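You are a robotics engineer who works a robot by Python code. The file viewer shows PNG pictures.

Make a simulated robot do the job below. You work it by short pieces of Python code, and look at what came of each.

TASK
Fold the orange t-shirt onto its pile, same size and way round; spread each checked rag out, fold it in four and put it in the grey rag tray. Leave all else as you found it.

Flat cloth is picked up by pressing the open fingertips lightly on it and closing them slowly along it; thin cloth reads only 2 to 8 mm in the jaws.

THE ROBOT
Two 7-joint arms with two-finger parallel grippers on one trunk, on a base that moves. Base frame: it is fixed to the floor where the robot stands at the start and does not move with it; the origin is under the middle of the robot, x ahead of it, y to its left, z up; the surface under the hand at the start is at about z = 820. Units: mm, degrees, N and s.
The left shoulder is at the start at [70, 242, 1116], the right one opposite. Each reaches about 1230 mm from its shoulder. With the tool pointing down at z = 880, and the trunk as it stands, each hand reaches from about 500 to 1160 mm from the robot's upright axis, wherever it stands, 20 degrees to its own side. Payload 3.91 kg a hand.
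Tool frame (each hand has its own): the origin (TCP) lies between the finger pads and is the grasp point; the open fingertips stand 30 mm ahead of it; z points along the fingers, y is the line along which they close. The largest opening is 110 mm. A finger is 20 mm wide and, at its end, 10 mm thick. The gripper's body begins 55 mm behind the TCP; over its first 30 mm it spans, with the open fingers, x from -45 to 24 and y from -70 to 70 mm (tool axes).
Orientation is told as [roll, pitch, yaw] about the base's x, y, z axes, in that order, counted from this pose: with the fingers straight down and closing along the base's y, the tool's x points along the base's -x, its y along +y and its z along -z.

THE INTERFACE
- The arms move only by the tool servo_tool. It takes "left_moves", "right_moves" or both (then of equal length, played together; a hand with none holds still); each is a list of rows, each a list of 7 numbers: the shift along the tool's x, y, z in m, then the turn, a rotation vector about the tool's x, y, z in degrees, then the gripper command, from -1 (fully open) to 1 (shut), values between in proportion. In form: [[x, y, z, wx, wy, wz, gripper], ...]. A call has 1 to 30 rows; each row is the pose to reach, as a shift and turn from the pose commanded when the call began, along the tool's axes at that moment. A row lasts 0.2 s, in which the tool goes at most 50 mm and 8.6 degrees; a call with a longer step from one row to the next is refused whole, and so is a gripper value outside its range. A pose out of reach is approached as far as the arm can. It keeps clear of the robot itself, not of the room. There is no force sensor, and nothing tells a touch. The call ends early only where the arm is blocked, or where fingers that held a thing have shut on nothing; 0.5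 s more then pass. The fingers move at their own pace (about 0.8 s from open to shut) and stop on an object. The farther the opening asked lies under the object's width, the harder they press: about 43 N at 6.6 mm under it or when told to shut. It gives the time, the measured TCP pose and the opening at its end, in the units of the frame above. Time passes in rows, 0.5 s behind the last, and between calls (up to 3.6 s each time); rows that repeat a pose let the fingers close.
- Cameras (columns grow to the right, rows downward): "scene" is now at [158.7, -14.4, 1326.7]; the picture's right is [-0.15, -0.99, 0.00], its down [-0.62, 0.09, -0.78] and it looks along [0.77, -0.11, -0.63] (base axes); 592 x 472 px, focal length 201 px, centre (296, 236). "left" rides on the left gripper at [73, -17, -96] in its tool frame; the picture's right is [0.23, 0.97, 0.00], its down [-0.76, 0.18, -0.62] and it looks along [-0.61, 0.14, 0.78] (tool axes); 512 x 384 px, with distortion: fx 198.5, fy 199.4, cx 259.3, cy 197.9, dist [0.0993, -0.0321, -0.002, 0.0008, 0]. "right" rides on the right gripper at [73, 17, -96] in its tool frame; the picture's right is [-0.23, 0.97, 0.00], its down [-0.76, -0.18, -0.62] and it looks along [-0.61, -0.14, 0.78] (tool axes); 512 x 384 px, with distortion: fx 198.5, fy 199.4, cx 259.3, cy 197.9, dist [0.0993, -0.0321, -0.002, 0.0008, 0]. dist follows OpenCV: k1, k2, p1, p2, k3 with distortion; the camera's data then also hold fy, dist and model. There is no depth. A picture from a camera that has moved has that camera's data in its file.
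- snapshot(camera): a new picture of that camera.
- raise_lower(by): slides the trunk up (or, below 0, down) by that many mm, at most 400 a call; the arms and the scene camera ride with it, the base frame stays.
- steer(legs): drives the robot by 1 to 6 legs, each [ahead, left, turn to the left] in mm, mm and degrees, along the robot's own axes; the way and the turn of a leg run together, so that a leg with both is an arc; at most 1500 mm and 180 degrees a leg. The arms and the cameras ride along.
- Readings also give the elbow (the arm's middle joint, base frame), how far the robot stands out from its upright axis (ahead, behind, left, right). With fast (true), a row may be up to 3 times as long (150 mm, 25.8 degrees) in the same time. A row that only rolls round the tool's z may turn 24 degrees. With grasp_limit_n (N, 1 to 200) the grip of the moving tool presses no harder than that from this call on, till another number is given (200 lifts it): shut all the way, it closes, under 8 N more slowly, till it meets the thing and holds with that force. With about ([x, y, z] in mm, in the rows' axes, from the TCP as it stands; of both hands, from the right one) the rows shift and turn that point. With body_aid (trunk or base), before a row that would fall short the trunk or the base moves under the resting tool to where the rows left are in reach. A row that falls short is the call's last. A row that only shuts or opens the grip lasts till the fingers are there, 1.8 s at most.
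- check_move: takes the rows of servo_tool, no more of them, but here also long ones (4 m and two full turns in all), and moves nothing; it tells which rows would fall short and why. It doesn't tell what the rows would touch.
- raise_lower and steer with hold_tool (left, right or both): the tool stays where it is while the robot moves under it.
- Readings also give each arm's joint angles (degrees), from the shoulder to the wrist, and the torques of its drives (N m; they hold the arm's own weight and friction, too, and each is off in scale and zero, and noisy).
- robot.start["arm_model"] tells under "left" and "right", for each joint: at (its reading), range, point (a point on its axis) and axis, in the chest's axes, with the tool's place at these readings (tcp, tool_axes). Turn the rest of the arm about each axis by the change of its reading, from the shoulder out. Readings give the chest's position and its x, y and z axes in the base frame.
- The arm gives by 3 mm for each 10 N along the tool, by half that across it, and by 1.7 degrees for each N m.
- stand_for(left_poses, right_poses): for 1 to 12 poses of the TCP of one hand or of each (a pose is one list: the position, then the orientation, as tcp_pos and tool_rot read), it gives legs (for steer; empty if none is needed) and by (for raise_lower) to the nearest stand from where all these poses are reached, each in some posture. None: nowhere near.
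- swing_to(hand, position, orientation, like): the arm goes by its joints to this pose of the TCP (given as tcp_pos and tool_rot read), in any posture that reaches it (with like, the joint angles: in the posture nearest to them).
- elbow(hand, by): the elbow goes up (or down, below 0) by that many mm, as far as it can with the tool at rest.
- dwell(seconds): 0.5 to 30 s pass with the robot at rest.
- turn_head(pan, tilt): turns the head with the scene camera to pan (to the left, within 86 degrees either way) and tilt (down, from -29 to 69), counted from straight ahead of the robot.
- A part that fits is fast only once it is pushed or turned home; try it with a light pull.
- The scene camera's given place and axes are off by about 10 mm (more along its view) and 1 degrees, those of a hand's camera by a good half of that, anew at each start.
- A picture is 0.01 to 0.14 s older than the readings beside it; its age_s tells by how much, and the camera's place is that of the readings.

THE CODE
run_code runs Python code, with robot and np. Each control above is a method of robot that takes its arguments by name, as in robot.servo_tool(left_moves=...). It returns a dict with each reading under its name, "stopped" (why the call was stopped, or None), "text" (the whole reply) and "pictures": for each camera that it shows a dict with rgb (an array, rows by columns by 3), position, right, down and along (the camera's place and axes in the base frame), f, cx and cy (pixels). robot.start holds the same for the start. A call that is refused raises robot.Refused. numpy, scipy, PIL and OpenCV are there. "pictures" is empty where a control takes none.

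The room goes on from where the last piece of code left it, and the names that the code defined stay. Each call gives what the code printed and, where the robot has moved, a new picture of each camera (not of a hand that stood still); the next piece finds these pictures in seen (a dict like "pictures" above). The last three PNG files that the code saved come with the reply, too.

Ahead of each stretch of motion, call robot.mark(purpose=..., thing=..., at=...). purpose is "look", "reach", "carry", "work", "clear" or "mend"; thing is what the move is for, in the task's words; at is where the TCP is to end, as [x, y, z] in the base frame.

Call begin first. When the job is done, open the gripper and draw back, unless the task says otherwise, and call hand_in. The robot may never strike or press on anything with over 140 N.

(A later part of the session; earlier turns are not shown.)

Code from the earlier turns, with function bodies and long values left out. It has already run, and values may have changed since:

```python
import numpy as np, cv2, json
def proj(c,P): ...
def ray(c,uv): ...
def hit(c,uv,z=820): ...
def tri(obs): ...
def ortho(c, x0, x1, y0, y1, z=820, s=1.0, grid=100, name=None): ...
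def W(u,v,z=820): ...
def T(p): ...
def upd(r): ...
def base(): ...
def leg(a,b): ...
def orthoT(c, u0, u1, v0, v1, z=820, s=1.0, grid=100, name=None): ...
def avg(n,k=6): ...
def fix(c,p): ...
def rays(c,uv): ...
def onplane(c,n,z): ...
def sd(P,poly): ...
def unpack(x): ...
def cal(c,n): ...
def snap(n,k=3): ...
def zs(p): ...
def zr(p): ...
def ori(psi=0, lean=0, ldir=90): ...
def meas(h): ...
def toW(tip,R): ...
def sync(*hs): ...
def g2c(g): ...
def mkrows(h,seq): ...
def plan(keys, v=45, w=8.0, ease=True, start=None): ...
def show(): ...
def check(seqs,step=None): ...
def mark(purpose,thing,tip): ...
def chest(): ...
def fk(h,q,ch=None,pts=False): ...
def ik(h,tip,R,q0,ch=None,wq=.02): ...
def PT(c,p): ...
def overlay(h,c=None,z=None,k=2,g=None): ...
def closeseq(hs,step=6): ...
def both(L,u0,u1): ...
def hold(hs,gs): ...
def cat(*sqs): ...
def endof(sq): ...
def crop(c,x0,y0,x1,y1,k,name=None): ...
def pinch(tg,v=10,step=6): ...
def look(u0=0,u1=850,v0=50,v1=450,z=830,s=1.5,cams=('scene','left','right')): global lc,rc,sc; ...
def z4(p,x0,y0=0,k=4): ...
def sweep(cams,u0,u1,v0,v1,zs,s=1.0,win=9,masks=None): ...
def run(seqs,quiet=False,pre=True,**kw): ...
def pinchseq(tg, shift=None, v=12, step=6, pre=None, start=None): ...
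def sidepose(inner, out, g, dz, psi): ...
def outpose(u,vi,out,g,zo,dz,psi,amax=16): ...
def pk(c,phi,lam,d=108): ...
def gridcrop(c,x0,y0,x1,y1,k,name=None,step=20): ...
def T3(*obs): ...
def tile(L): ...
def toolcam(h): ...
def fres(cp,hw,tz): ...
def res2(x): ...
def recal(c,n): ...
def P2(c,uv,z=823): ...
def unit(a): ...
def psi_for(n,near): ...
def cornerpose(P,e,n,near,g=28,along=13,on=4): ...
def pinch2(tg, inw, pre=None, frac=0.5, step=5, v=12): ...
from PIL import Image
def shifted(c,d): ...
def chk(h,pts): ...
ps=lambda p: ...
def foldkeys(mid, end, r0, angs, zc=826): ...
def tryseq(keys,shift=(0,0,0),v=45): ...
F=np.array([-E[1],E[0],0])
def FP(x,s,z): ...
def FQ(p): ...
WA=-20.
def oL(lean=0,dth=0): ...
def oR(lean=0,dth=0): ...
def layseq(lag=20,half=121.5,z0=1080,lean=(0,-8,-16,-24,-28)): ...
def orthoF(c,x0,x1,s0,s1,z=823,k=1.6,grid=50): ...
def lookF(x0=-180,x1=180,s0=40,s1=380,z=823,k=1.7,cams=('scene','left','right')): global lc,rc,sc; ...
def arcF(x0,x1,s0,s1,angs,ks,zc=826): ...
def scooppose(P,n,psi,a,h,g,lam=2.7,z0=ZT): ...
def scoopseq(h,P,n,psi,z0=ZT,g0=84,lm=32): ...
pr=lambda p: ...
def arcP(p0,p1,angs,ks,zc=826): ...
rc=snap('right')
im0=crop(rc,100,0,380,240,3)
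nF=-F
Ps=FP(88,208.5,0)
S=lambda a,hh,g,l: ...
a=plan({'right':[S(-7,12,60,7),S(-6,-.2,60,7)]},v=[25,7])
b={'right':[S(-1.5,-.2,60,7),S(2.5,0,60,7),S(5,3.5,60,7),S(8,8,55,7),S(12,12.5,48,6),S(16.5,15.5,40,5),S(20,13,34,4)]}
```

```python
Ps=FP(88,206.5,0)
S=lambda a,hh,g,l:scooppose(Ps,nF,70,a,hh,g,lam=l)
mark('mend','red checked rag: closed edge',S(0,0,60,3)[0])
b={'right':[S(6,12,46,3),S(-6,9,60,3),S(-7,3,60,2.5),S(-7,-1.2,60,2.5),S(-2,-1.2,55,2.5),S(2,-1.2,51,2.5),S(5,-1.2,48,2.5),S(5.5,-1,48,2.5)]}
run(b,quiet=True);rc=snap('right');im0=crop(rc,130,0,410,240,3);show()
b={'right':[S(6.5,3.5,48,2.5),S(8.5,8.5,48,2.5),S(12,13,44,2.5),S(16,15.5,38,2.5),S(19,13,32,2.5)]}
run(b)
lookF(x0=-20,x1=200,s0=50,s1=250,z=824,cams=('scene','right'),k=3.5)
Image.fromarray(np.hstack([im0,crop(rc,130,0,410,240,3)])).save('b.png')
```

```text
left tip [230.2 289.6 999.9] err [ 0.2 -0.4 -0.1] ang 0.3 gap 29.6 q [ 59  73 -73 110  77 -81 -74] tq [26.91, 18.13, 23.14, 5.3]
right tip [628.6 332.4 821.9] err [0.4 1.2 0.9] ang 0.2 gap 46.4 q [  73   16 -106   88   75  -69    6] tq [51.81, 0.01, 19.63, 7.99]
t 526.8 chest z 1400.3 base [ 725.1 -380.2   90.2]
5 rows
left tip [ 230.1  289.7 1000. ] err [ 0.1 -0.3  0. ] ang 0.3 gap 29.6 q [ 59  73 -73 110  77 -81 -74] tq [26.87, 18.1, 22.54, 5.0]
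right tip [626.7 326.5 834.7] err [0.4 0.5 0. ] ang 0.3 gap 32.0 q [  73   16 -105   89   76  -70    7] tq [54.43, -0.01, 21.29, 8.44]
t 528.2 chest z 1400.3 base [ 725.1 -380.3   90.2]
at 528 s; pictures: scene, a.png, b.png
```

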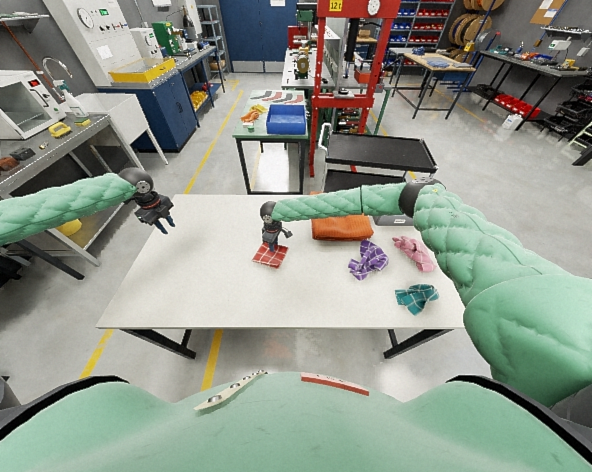

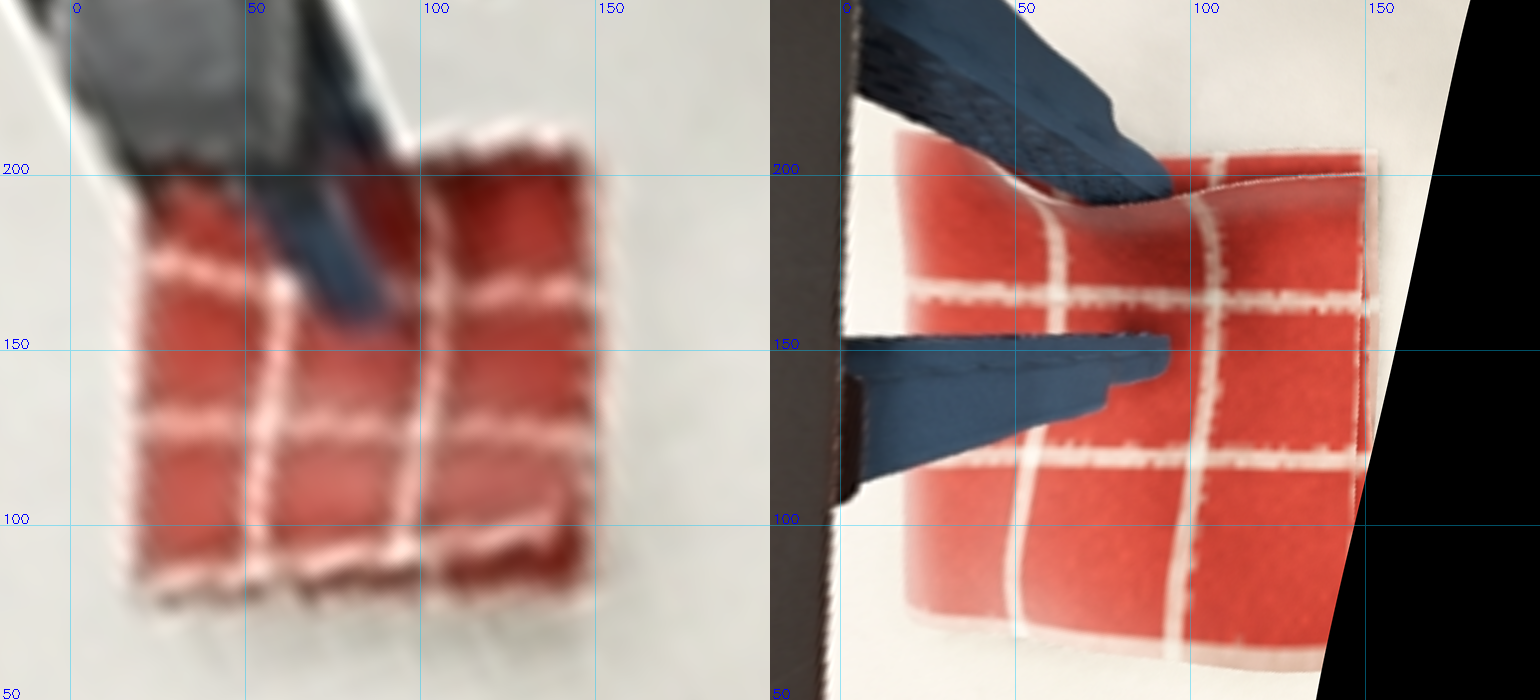

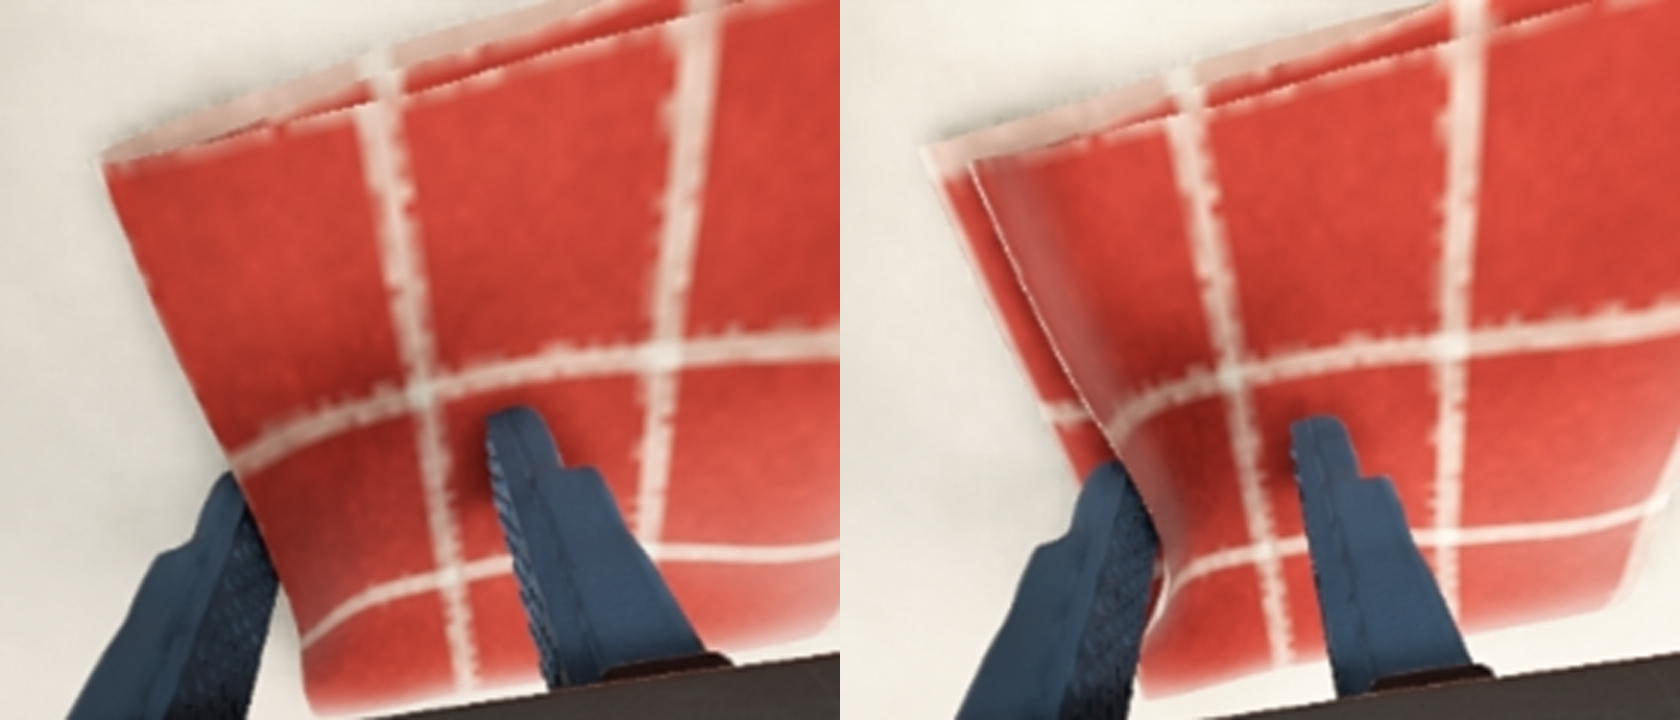

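```python
Ps=FP(88,204.5,0)
S=lambda a,hh,g,l=3:scooppose(Ps,nF,70,a,hh,g,lam=l)
b={'right':[S(5,12,48),S(-6,9,66),S(-7,3,72),S(-7,-1.2,72),S(-2,-1.2,67),S(3,-1.2,62),S(7,-1.0,58),S(11,1.2,54),S(15,4.5,50),S(19,9,46),S(23,13,42),S(26,14.5,39)]}
run(b)
lookF(x0=-20,x1=200,s0=50,s1=250,z=824,cams=('scene','right'),k=3.5)
crop(rc,130,0,410,240,3,'b.png');
```

```text
12 rows
left tip [ 230.2  289.5 1000.1] err [ 0.2 -0.5  0.1] ang 0.3 gap 29.6 q [ 59  73 -73 110  77 -81 -74] tq [27.73, 17.68, 23.32, 5.86]
right tip [622.3 314.8 836.5] err [0.2 0.5 0. ] ang 0.2 gap 39.2 q [  73   16 -106   90   76  -70    8] tq [54.24, -0.03, 21.26, 8.41]
t 531.1 chest z 1401.1 base [ 725.1 -380.2   90.2]
at 531 s; pictures: scene, right, a.png, b.png
```

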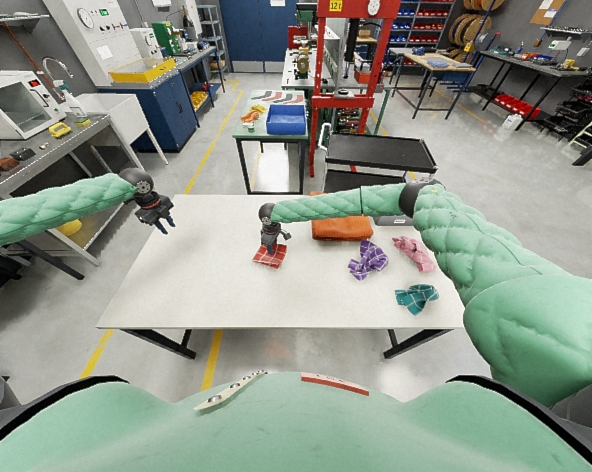

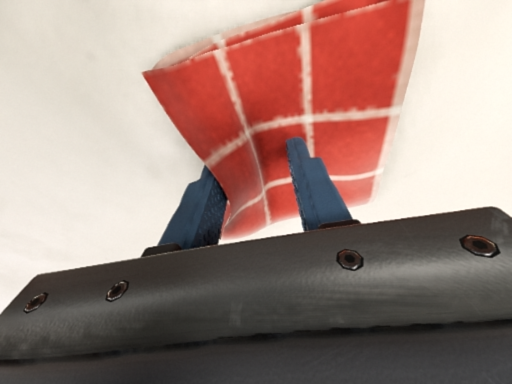

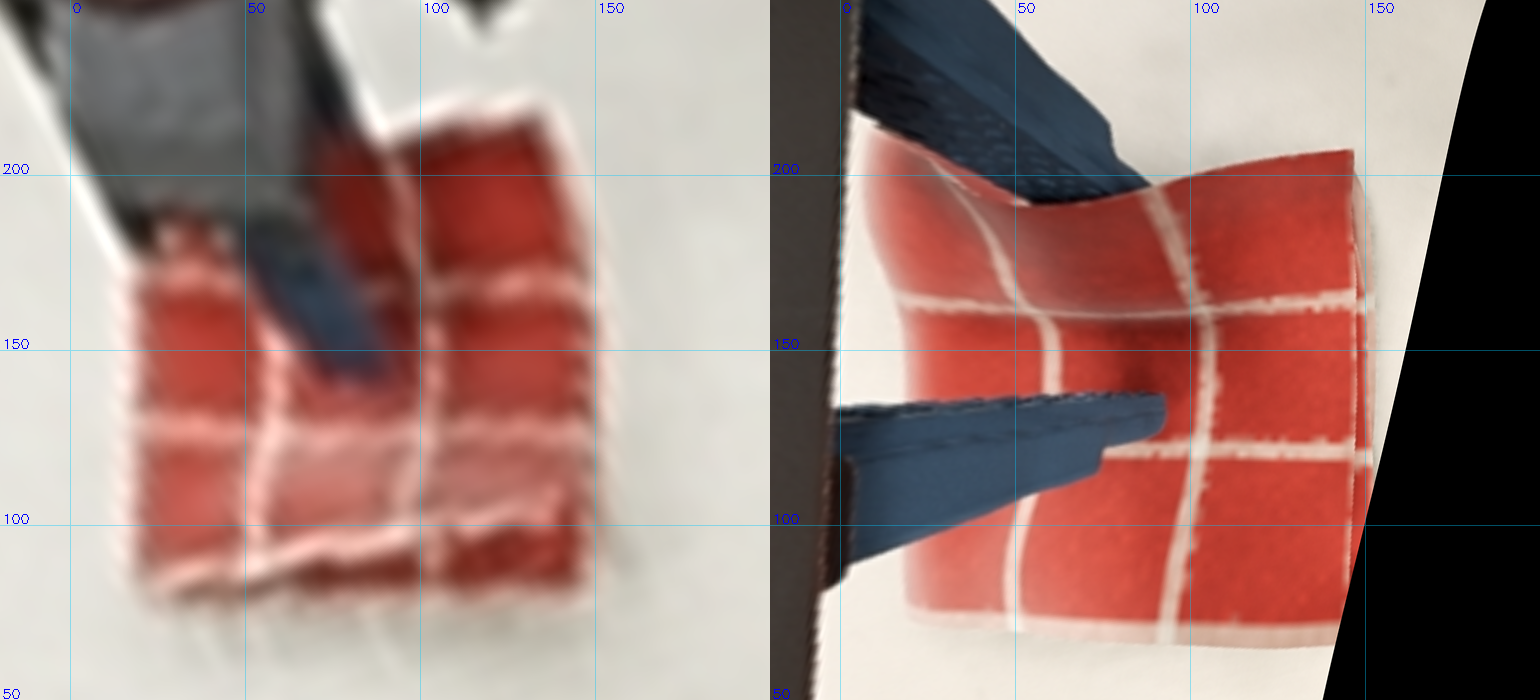

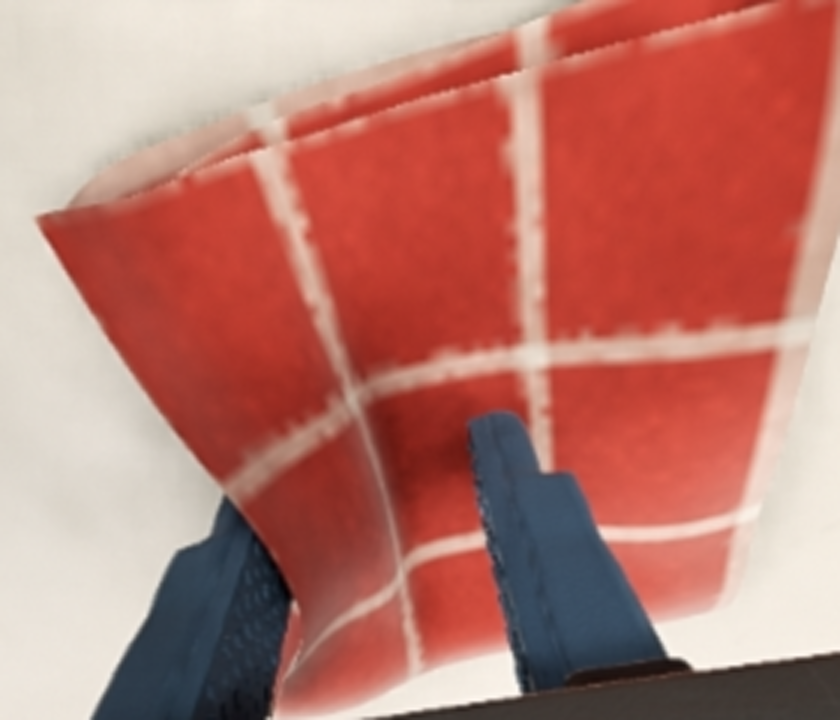

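```python
run({'right':[S(27,12,28),S(28,10,17),S(28,10,6),S(28,10,0),S(28,10,0)]})
mark('carry','red checked rag: to the grey rag tray',(1308,601,848))
run(plan({'right':[(FP(88,160,880),ori(66,3,250),None),(FP(100,130,965),ori(50),None)]},v=[20,30]))
sc=snap('scene');rc=snap('right')
Image.fromarray(np.hstack([crop(sc,230,200,310,280,10),crop(rc,160,0,360,200,4)])).save('s.png')
```

```text
5 rows
left tip [ 230.2  289.5 1000.1] err [ 0.2 -0.5  0.1] ang 0.3 gap 29.6 q [ 59  73 -73 110  77 -81 -74] tq [26.28, 17.73, 22.88, 5.66]
right tip [628.3 331.4 831.5] err [0.2 0.6 0.5] ang 0.4 gap 8.0 q [  73   16 -105   88   76  -70    6] tq [52.95, 0.38, 19.99, 7.45]
t 532.2 chest z 1401.1 base [ 725.1 -380.3   90.2]
7 rows
left tip [ 230.3  289.7 1000.1] err [ 0.3 -0.3  0.1] ang 0.3 gap 29.6 q [ 59  73 -73 110  77 -81 -74] tq [26.12, 18.59, 22.37, 5.42]
right tip [623.8 284.1 965.4] err [0.3 1.1 0.4] ang 0.1 gap 4.4 q [  80   20 -101  103   77  -78   36] tq [53.1, 0.05, 21.95, 7.09]
t 534.1 chest z 1401.2 base [ 725.1 -380.3   90.2]
at 536 s; pictures: scene, right, s.png
```

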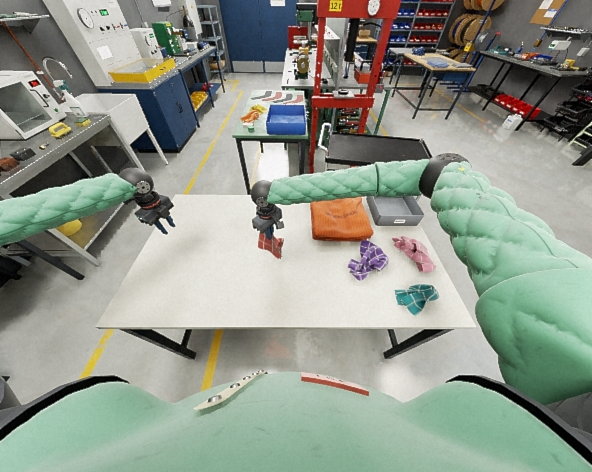

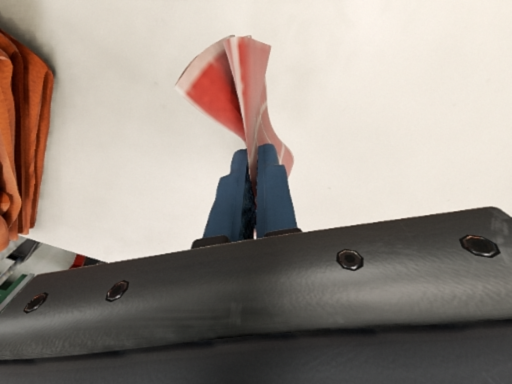

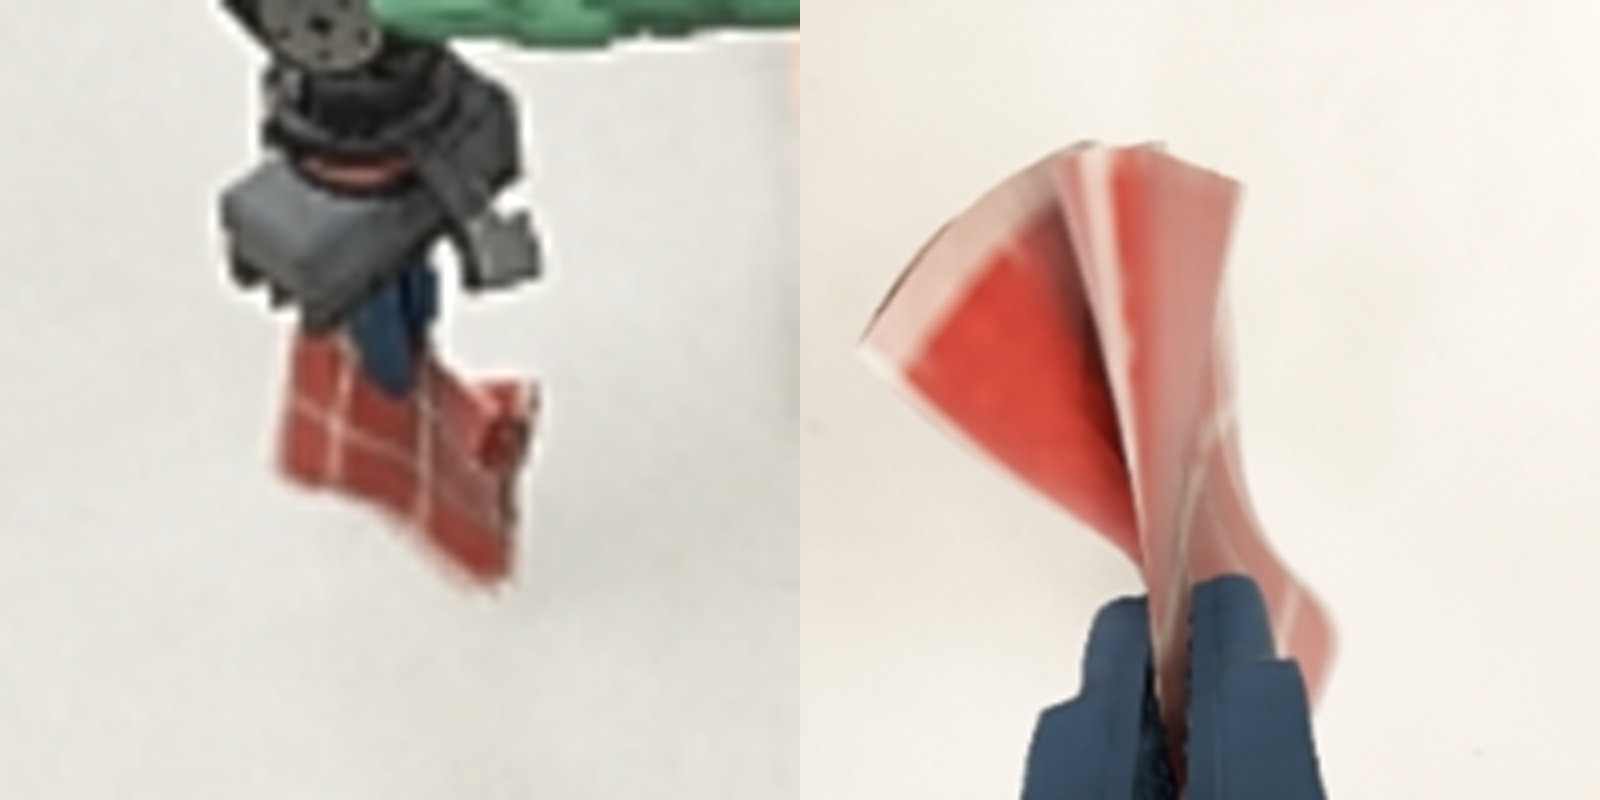

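```python
run(plan({'right':[((820,420,1020),ori(22),None),((1050,585,1022),ori(2),None),((1118,601,1002),ori(0),None),((1168,601,954),ori(0,4,180),None),((1215,601,917),ori(0,9,180),None),((1256,601,884),ori(0,12,180),None),((1288,601,860),ori(0,12,180),None)]},v=[46,46,36,24,22,20,16]))
sc=snap('scene');rc=snap('right')
crop(sc,355,170,435,240,10,'s.png');orthoT(rc,1140,1380,490,720,z=833,s=3.5,grid=50,name='a.png');
```

```text
26 rows
left tip [ 230.5  289.6 1000.4] err [ 0.5 -0.4  0.4] ang 0.3 gap 29.6 q [ 59  73 -73 109  77 -81 -74] tq [25.81, 17.62, 22.79, 5.21]
right tip [1288.4  601.6  858.7] err [ 0.4  0.6 -1.3] ang 0.2 gap 4.4 q [ 69  36 -84  30 100 -73 -10] tq [59.62, 10.96, 13.14, 4.13]
t 542.2 chest z 1400.9 base [ 725.1 -380.3   90.2]
at 543 s; pictures: scene, right, s.png, a.png
```

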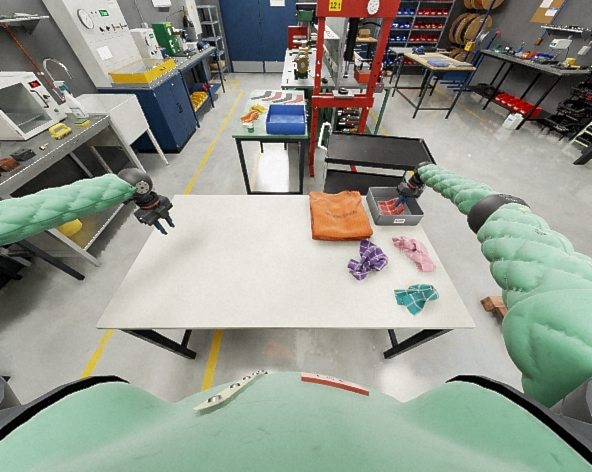

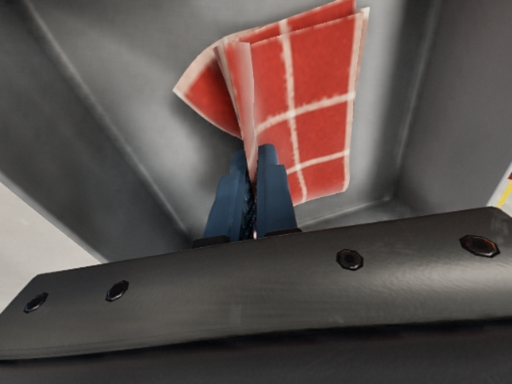

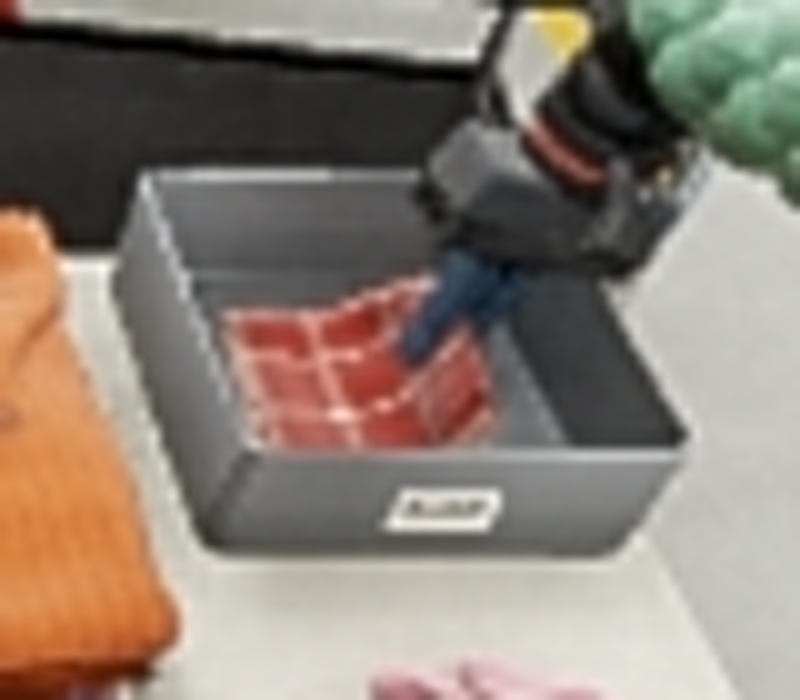

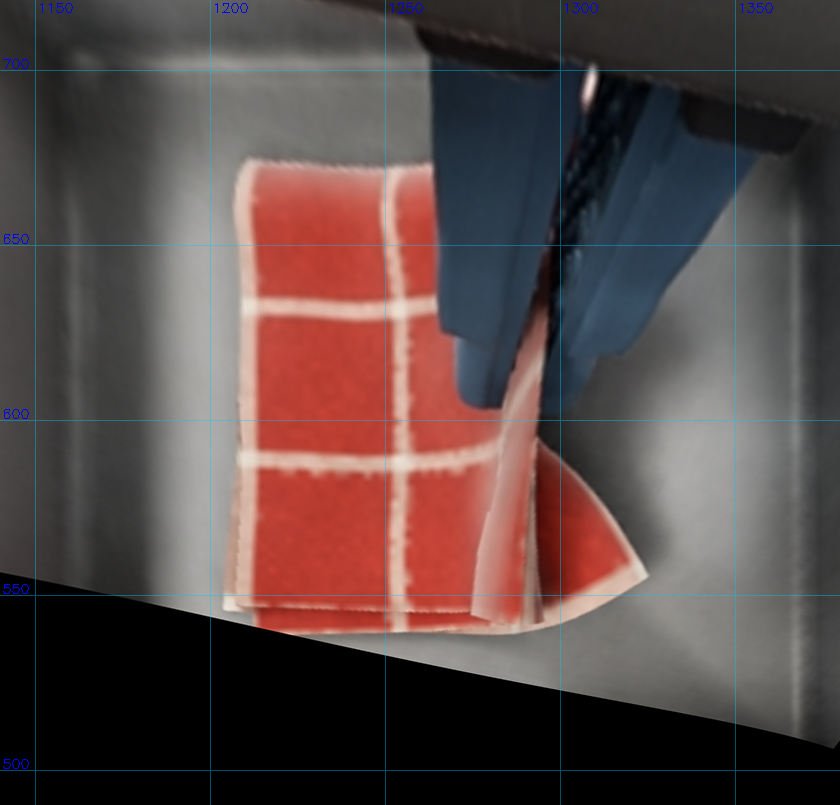

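```python
show()
```

```text
left tip [ 230.5  289.6 1000.4] err [ 0.5 -0.4  0.4] ang 0.3 gap 29.6 q [ 59  73 -73 109  77 -81 -74] tq [25.81, 17.62, 22.79, 5.21]
right tip [1288.4  601.6  858.7] err [ 0.4  0.6 -1.3] ang 0.2 gap 4.4 q [ 69  36 -84  30 100 -73 -10] tq [59.62, 10.96, 13.14, 4.13]
t 542.2 chest z 1400.9 base [ 725.1 -380.3   90.2]
at 543 s; pictures: none, as the robot has not moved
```

```python
sc=snap('scene');rc=snap('right')
Image.fromarray(cv2.resize(sc['rgb'],None,fx=2,fy=2,interpolation=cv2.INTER_CUBIC)).save('a.png')
Image.fromarray(cv2.resize(rc['rgb'],None,fx=2,fy=2,interpolation=cv2.INTER_CUBIC)).save('b.png')
```

```text
at 543 s; pictures: a.png, b.png
```

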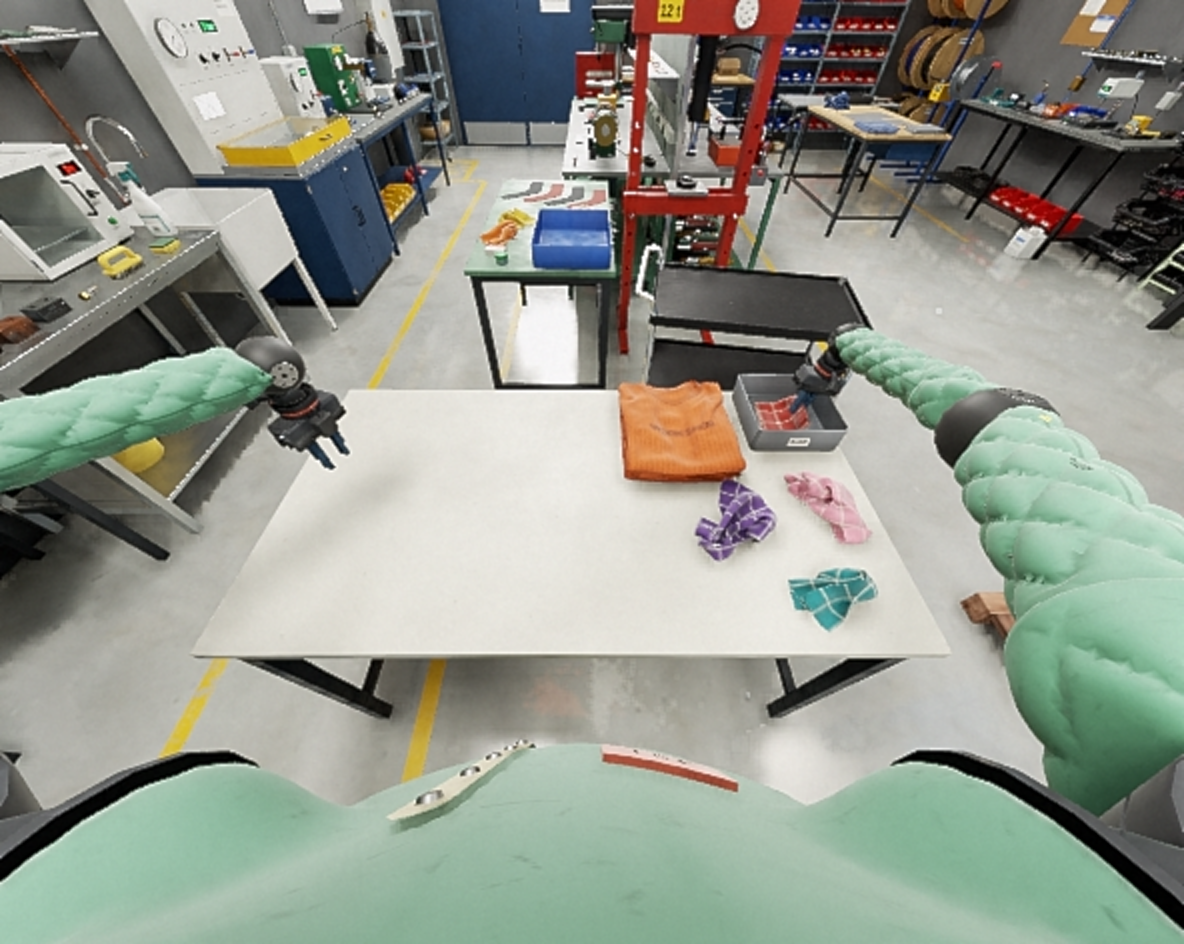

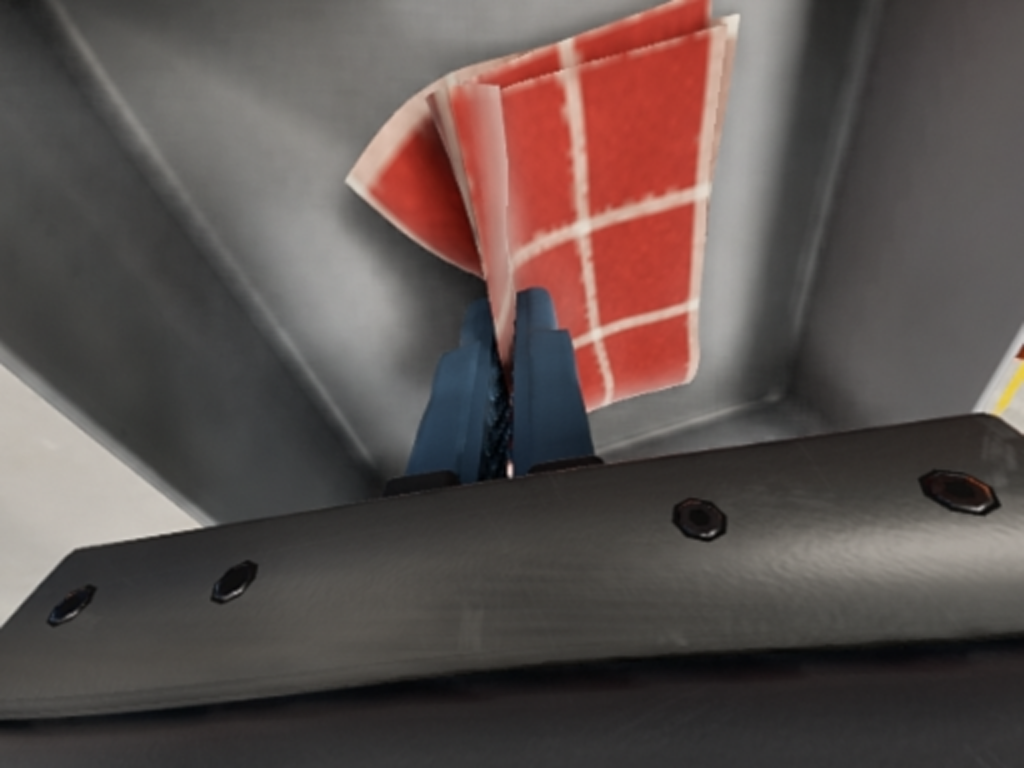

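```python
mark('carry','red checked rag',(1295,601,847))
run(plan({'right':[((1295,601,847),ori(0,12,180),0)]},v=14),quiet=True)
mark('clear','red checked rag',(1265,590,945))
a=hold(['right'],[20])
b=plan({'right':[((1308,601,843),ori(0,7,180),20),((1319,601,842),ori(0,2,180),20)]},v=12,start=endof(a))
c=plan({'right':[((1319,601,885),ori(0,4,180),20),((1265,590,945),ori(0,5,90),20)]},v=35,start=endof(b))
run(cat(a,b,c))
sc=snap('scene');rc=snap('right')
crop(sc,340,170,460,250,8,'a.png');crop(rc,0,0,512,384,2,'b.png')
```

```text
8 rows
left tip [ 230.7  289.8 1000.2] err [ 0.7 -0.2  0.2] ang 0.3 gap 29.6 q [ 59  73 -73 109  77 -81 -74] tq [26.34, 18.65, 22.64, 5.57]
right tip [1265.   591.4  944.6] err [-0.   1.4 -0.4] ang 0.1 gap 20.4 q [ 77  46 -94  57  88 -68  12] tq [54.93, 8.34, 18.79, 3.01]
t 545.8 chest z 1401.6 base [ 725.1 -380.2   90.2]
at 546 s; pictures: scene, right, a.png, b.png
```

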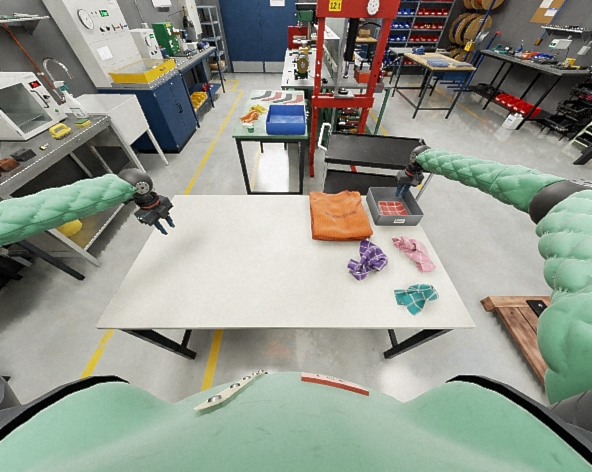

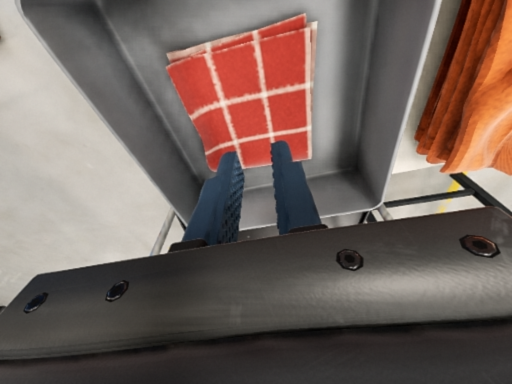

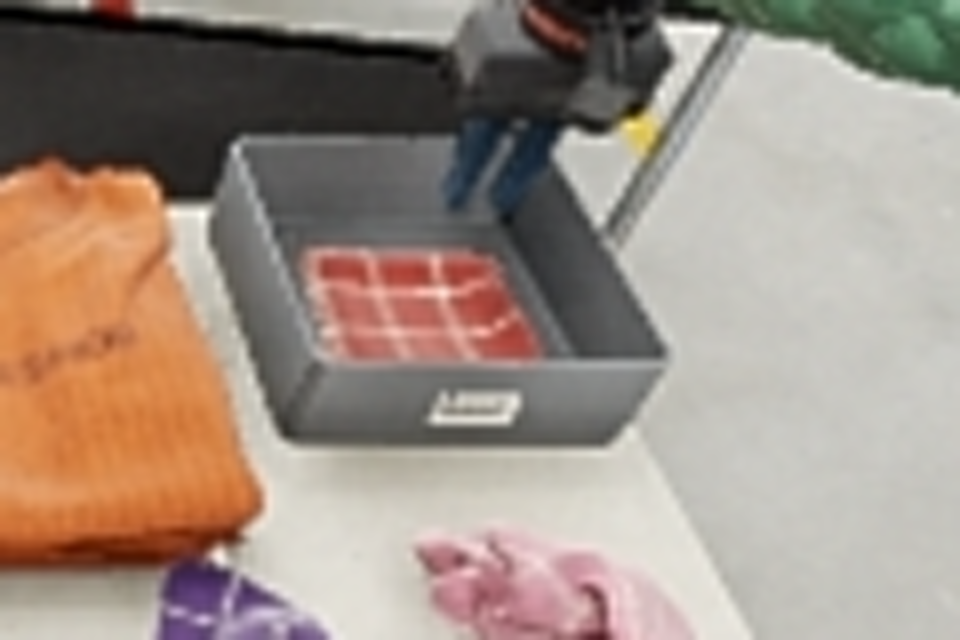

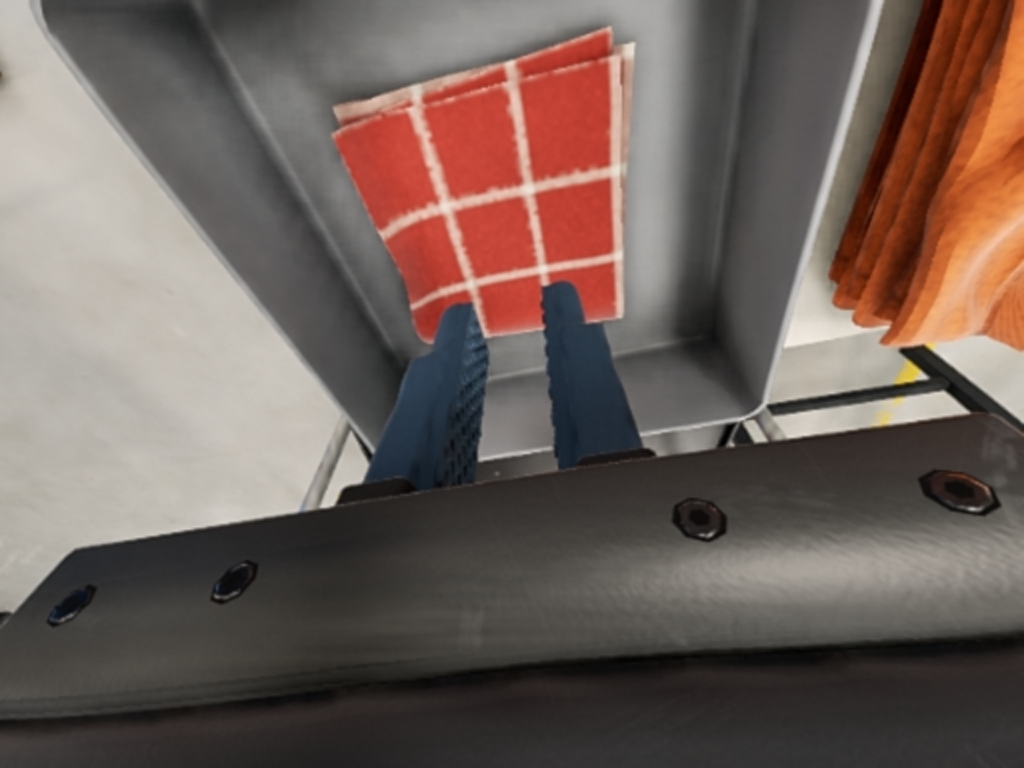

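```python
print(T3((sc,z4((490,255),340,170,8)),(rc,z4((415,335),0,0,2))))
Image.fromarray(np.hstack([orthoT(c,1130,1400,470,740,z=832,s=2.5,grid=50) for c in (sc,rc)])).save('a.png')
sc=snap('scene',8)
gridcrop(sc,335,225,455,325,9,'b.png',10)
```

```text
(array([1335.3,  646. ,  854.3]), array([3.9, 3.9]))
at 546 s; pictures: a.png, b.png
```

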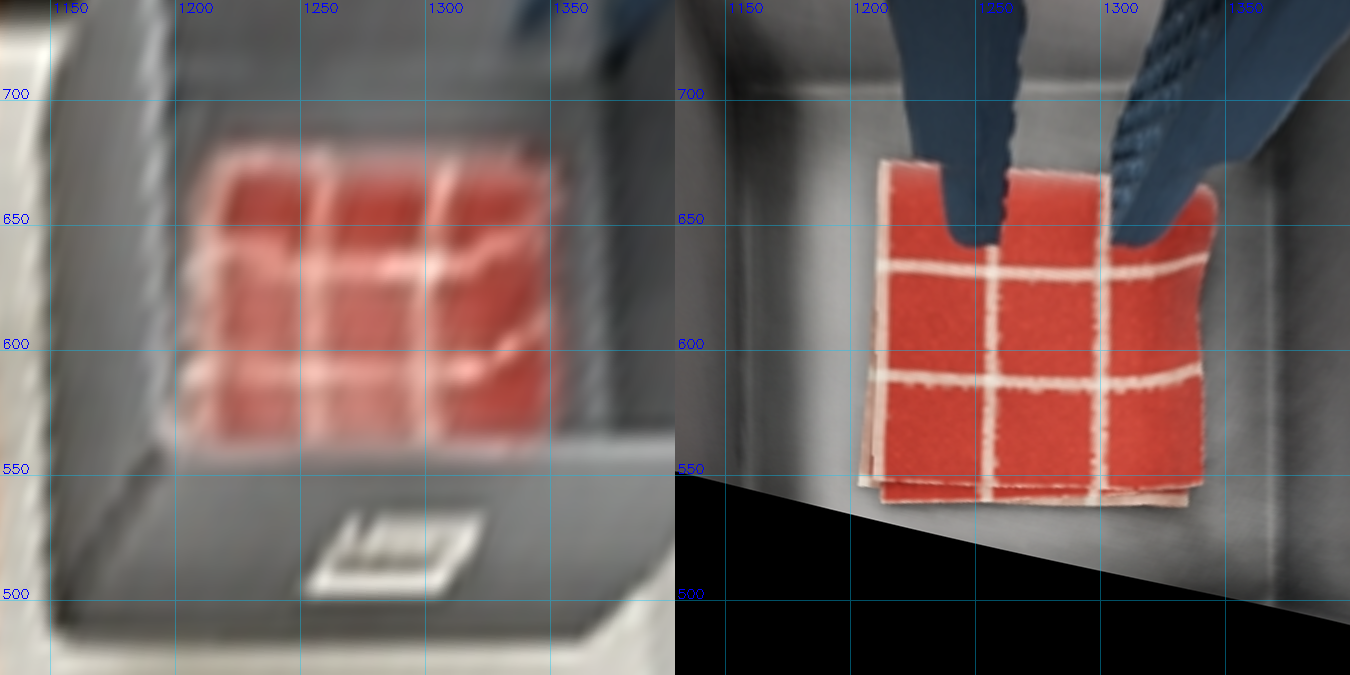

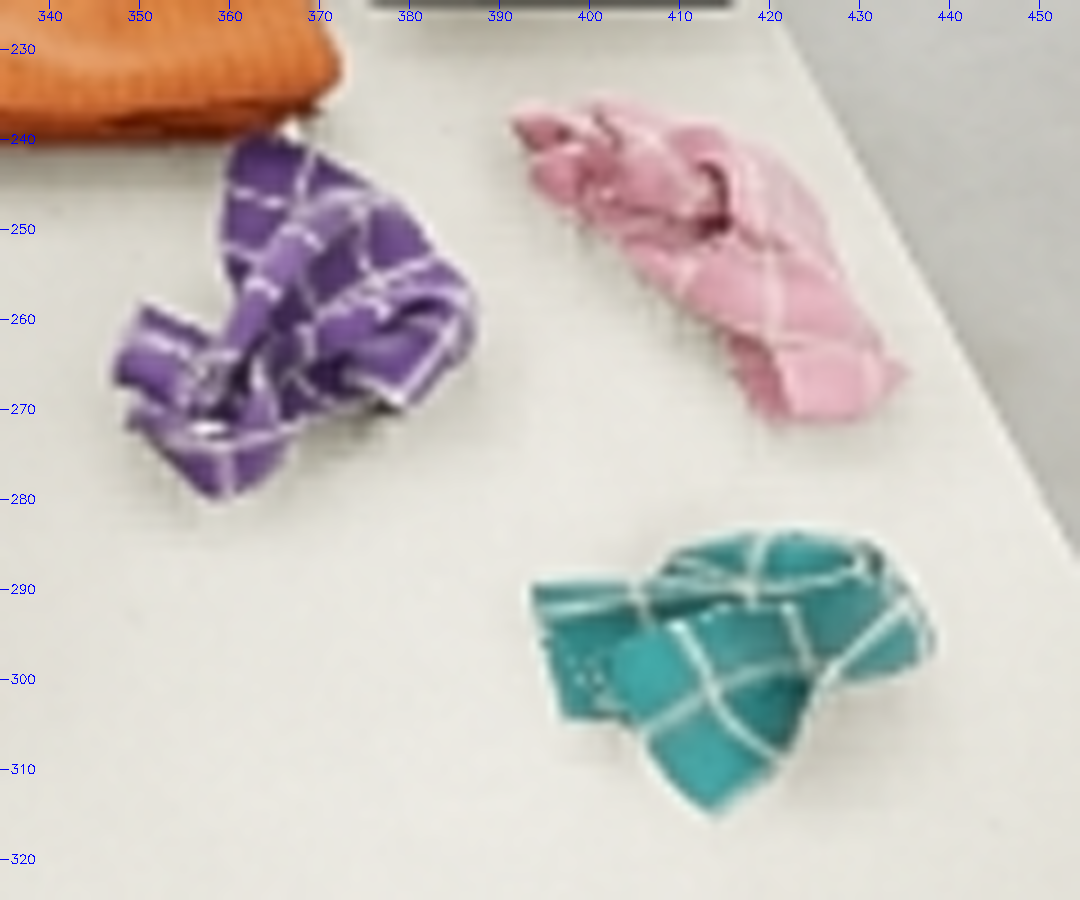

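```python
mark('work','red checked rag',(1320,608,834))
a=plan({'right':[((1300,604,885),ori(0,3,90),20),((1314,608,848),ori(0,0,90),20),((1320,608,833.5),ori(0,0,90),20)]},v=[40,25,9])
run(a)
rc=snap('right');crop(rc,0,0,512,384,2,'a.png')
mark('clear','red checked rag',(1265,560,960))
run(plan({'right':[((1318,606,885),ori(0,3,90),20),((1265,560,965),ori(0,0,90),20)]},v=40))
sc=snap('scene');rc=snap('right')
Image.fromarray(np.hstack([orthoT(c,1130,1400,470,740,z=832,s=2.5,grid=50) for c in (sc,rc)])).save('b.png')
```

```text
7 rows
left tip [ 230.3  289.6 1000.1] err [ 0.3 -0.4  0.1] ang 0.3 gap 29.6 q [ 59  73 -73 109  77 -81 -74] tq [25.91, 19.33, 23.22, 5.35]
right tip [1319.5  609.   832.4] err [-0.5  1.  -1.1] ang 0.5 gap 20.4 q [ 69  31 -89  23  93 -70  -8] tq [60.4, 9.79, 11.6, 2.51]
t 548.3 chest z 1401.6 base [ 725.1 -380.2   90.2]
6 rows
left tip [230.9 290.3 999.9] err [ 0.9  0.3 -0.1] ang 0.3 gap 29.6 q [ 59  73 -73 109  77 -81 -74] tq [26.72, 18.85, 22.98, 5.27]
right tip [1265.4  560.8  963.4] err [ 0.4  0.8 -1.6] ang 0.2 gap 20.4 q [ 79  48 -96  61  90 -74  14] tq [54.83, 7.21, 19.71, 3.59]
t 550.0 chest z 1400.3 base [ 725.1 -380.3   90.2]
at 550 s; pictures: scene, right, a.png, b.png
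```

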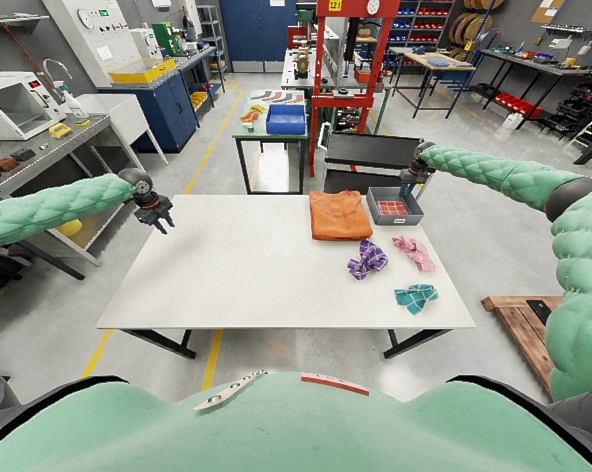

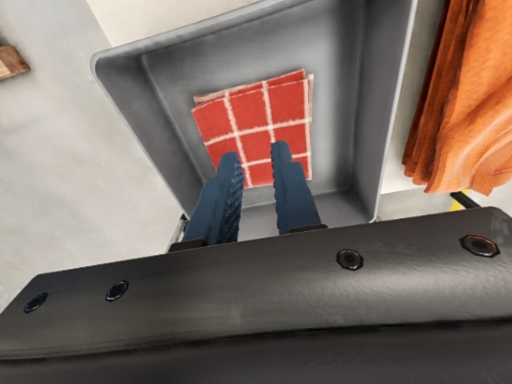

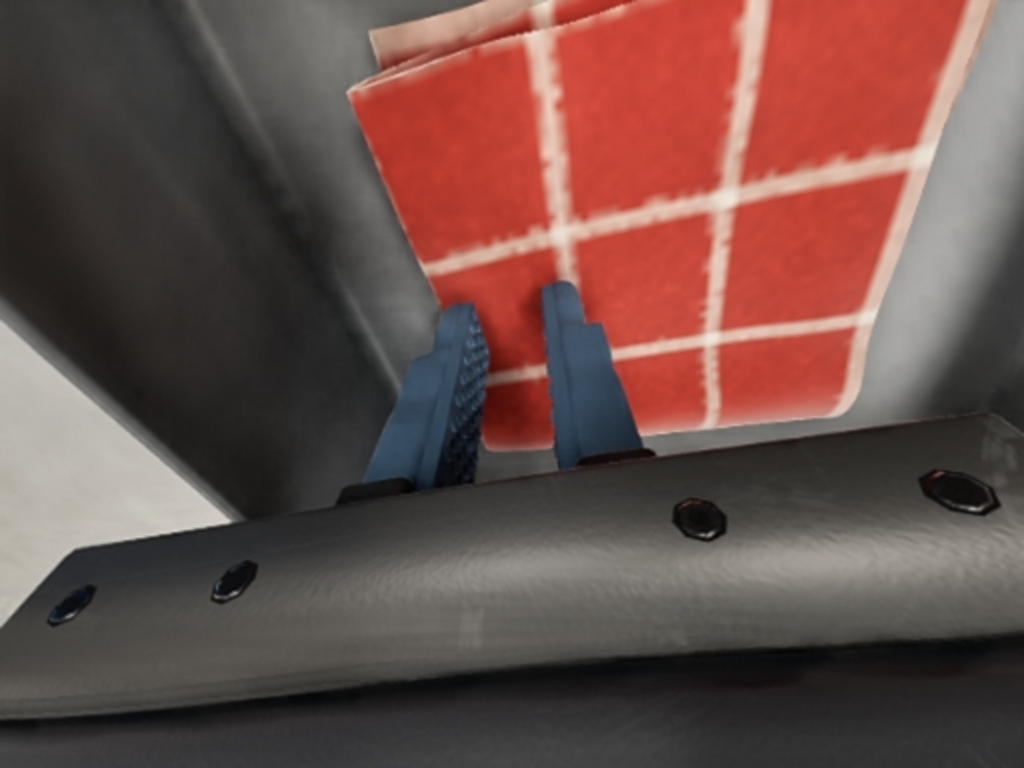

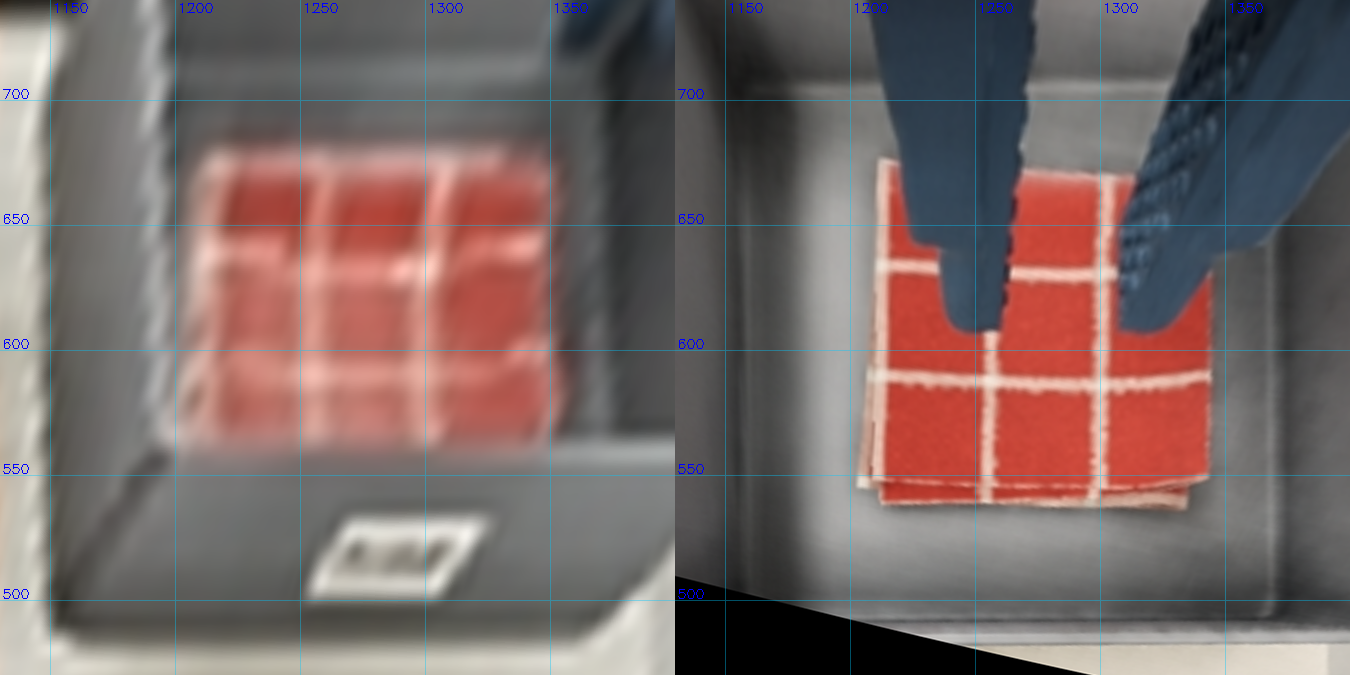

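```python
sc0=snap('scene',8)
mark('reach','purple checked rag',(1075,235,945))
run(plan({'right':[((1190,380,985),ori(10),30),((1075,235,945),ori(20),44)]},v=48))
sc=snap('scene',6);rc=snap('right')
gridcrop(rc,0,0,512,384,2.5,'a.png') if False else crop(rc,0,0,512,384,2,'a.png')
Image.fromarray(np.hstack([orthoT(c,930,1200,140,410,z=825,s=2.5,grid=50) for c in (sc0,rc)])).save('b.png')
```

```text
10 rows
left tip [ 230.6  289.6 1000.3] err [ 0.6 -0.4  0.3] ang 0.3 gap 29.6 q [ 59  73 -73 109  77 -81 -74] tq [27.21, 18.53, 23.16, 5.1]
right tip [1075.   235.7  944.4] err [-0.   0.7 -0.6] ang 0.2 gap 44.4 q [  76   66 -101  119   72  -72   36] tq [34.75, 7.46, 19.78, 7.66]
t 553.1 chest z 1401.4 base [ 725.1 -380.3   90.2]
at 553 s; pictures: scene, right, a.png, b.png
```

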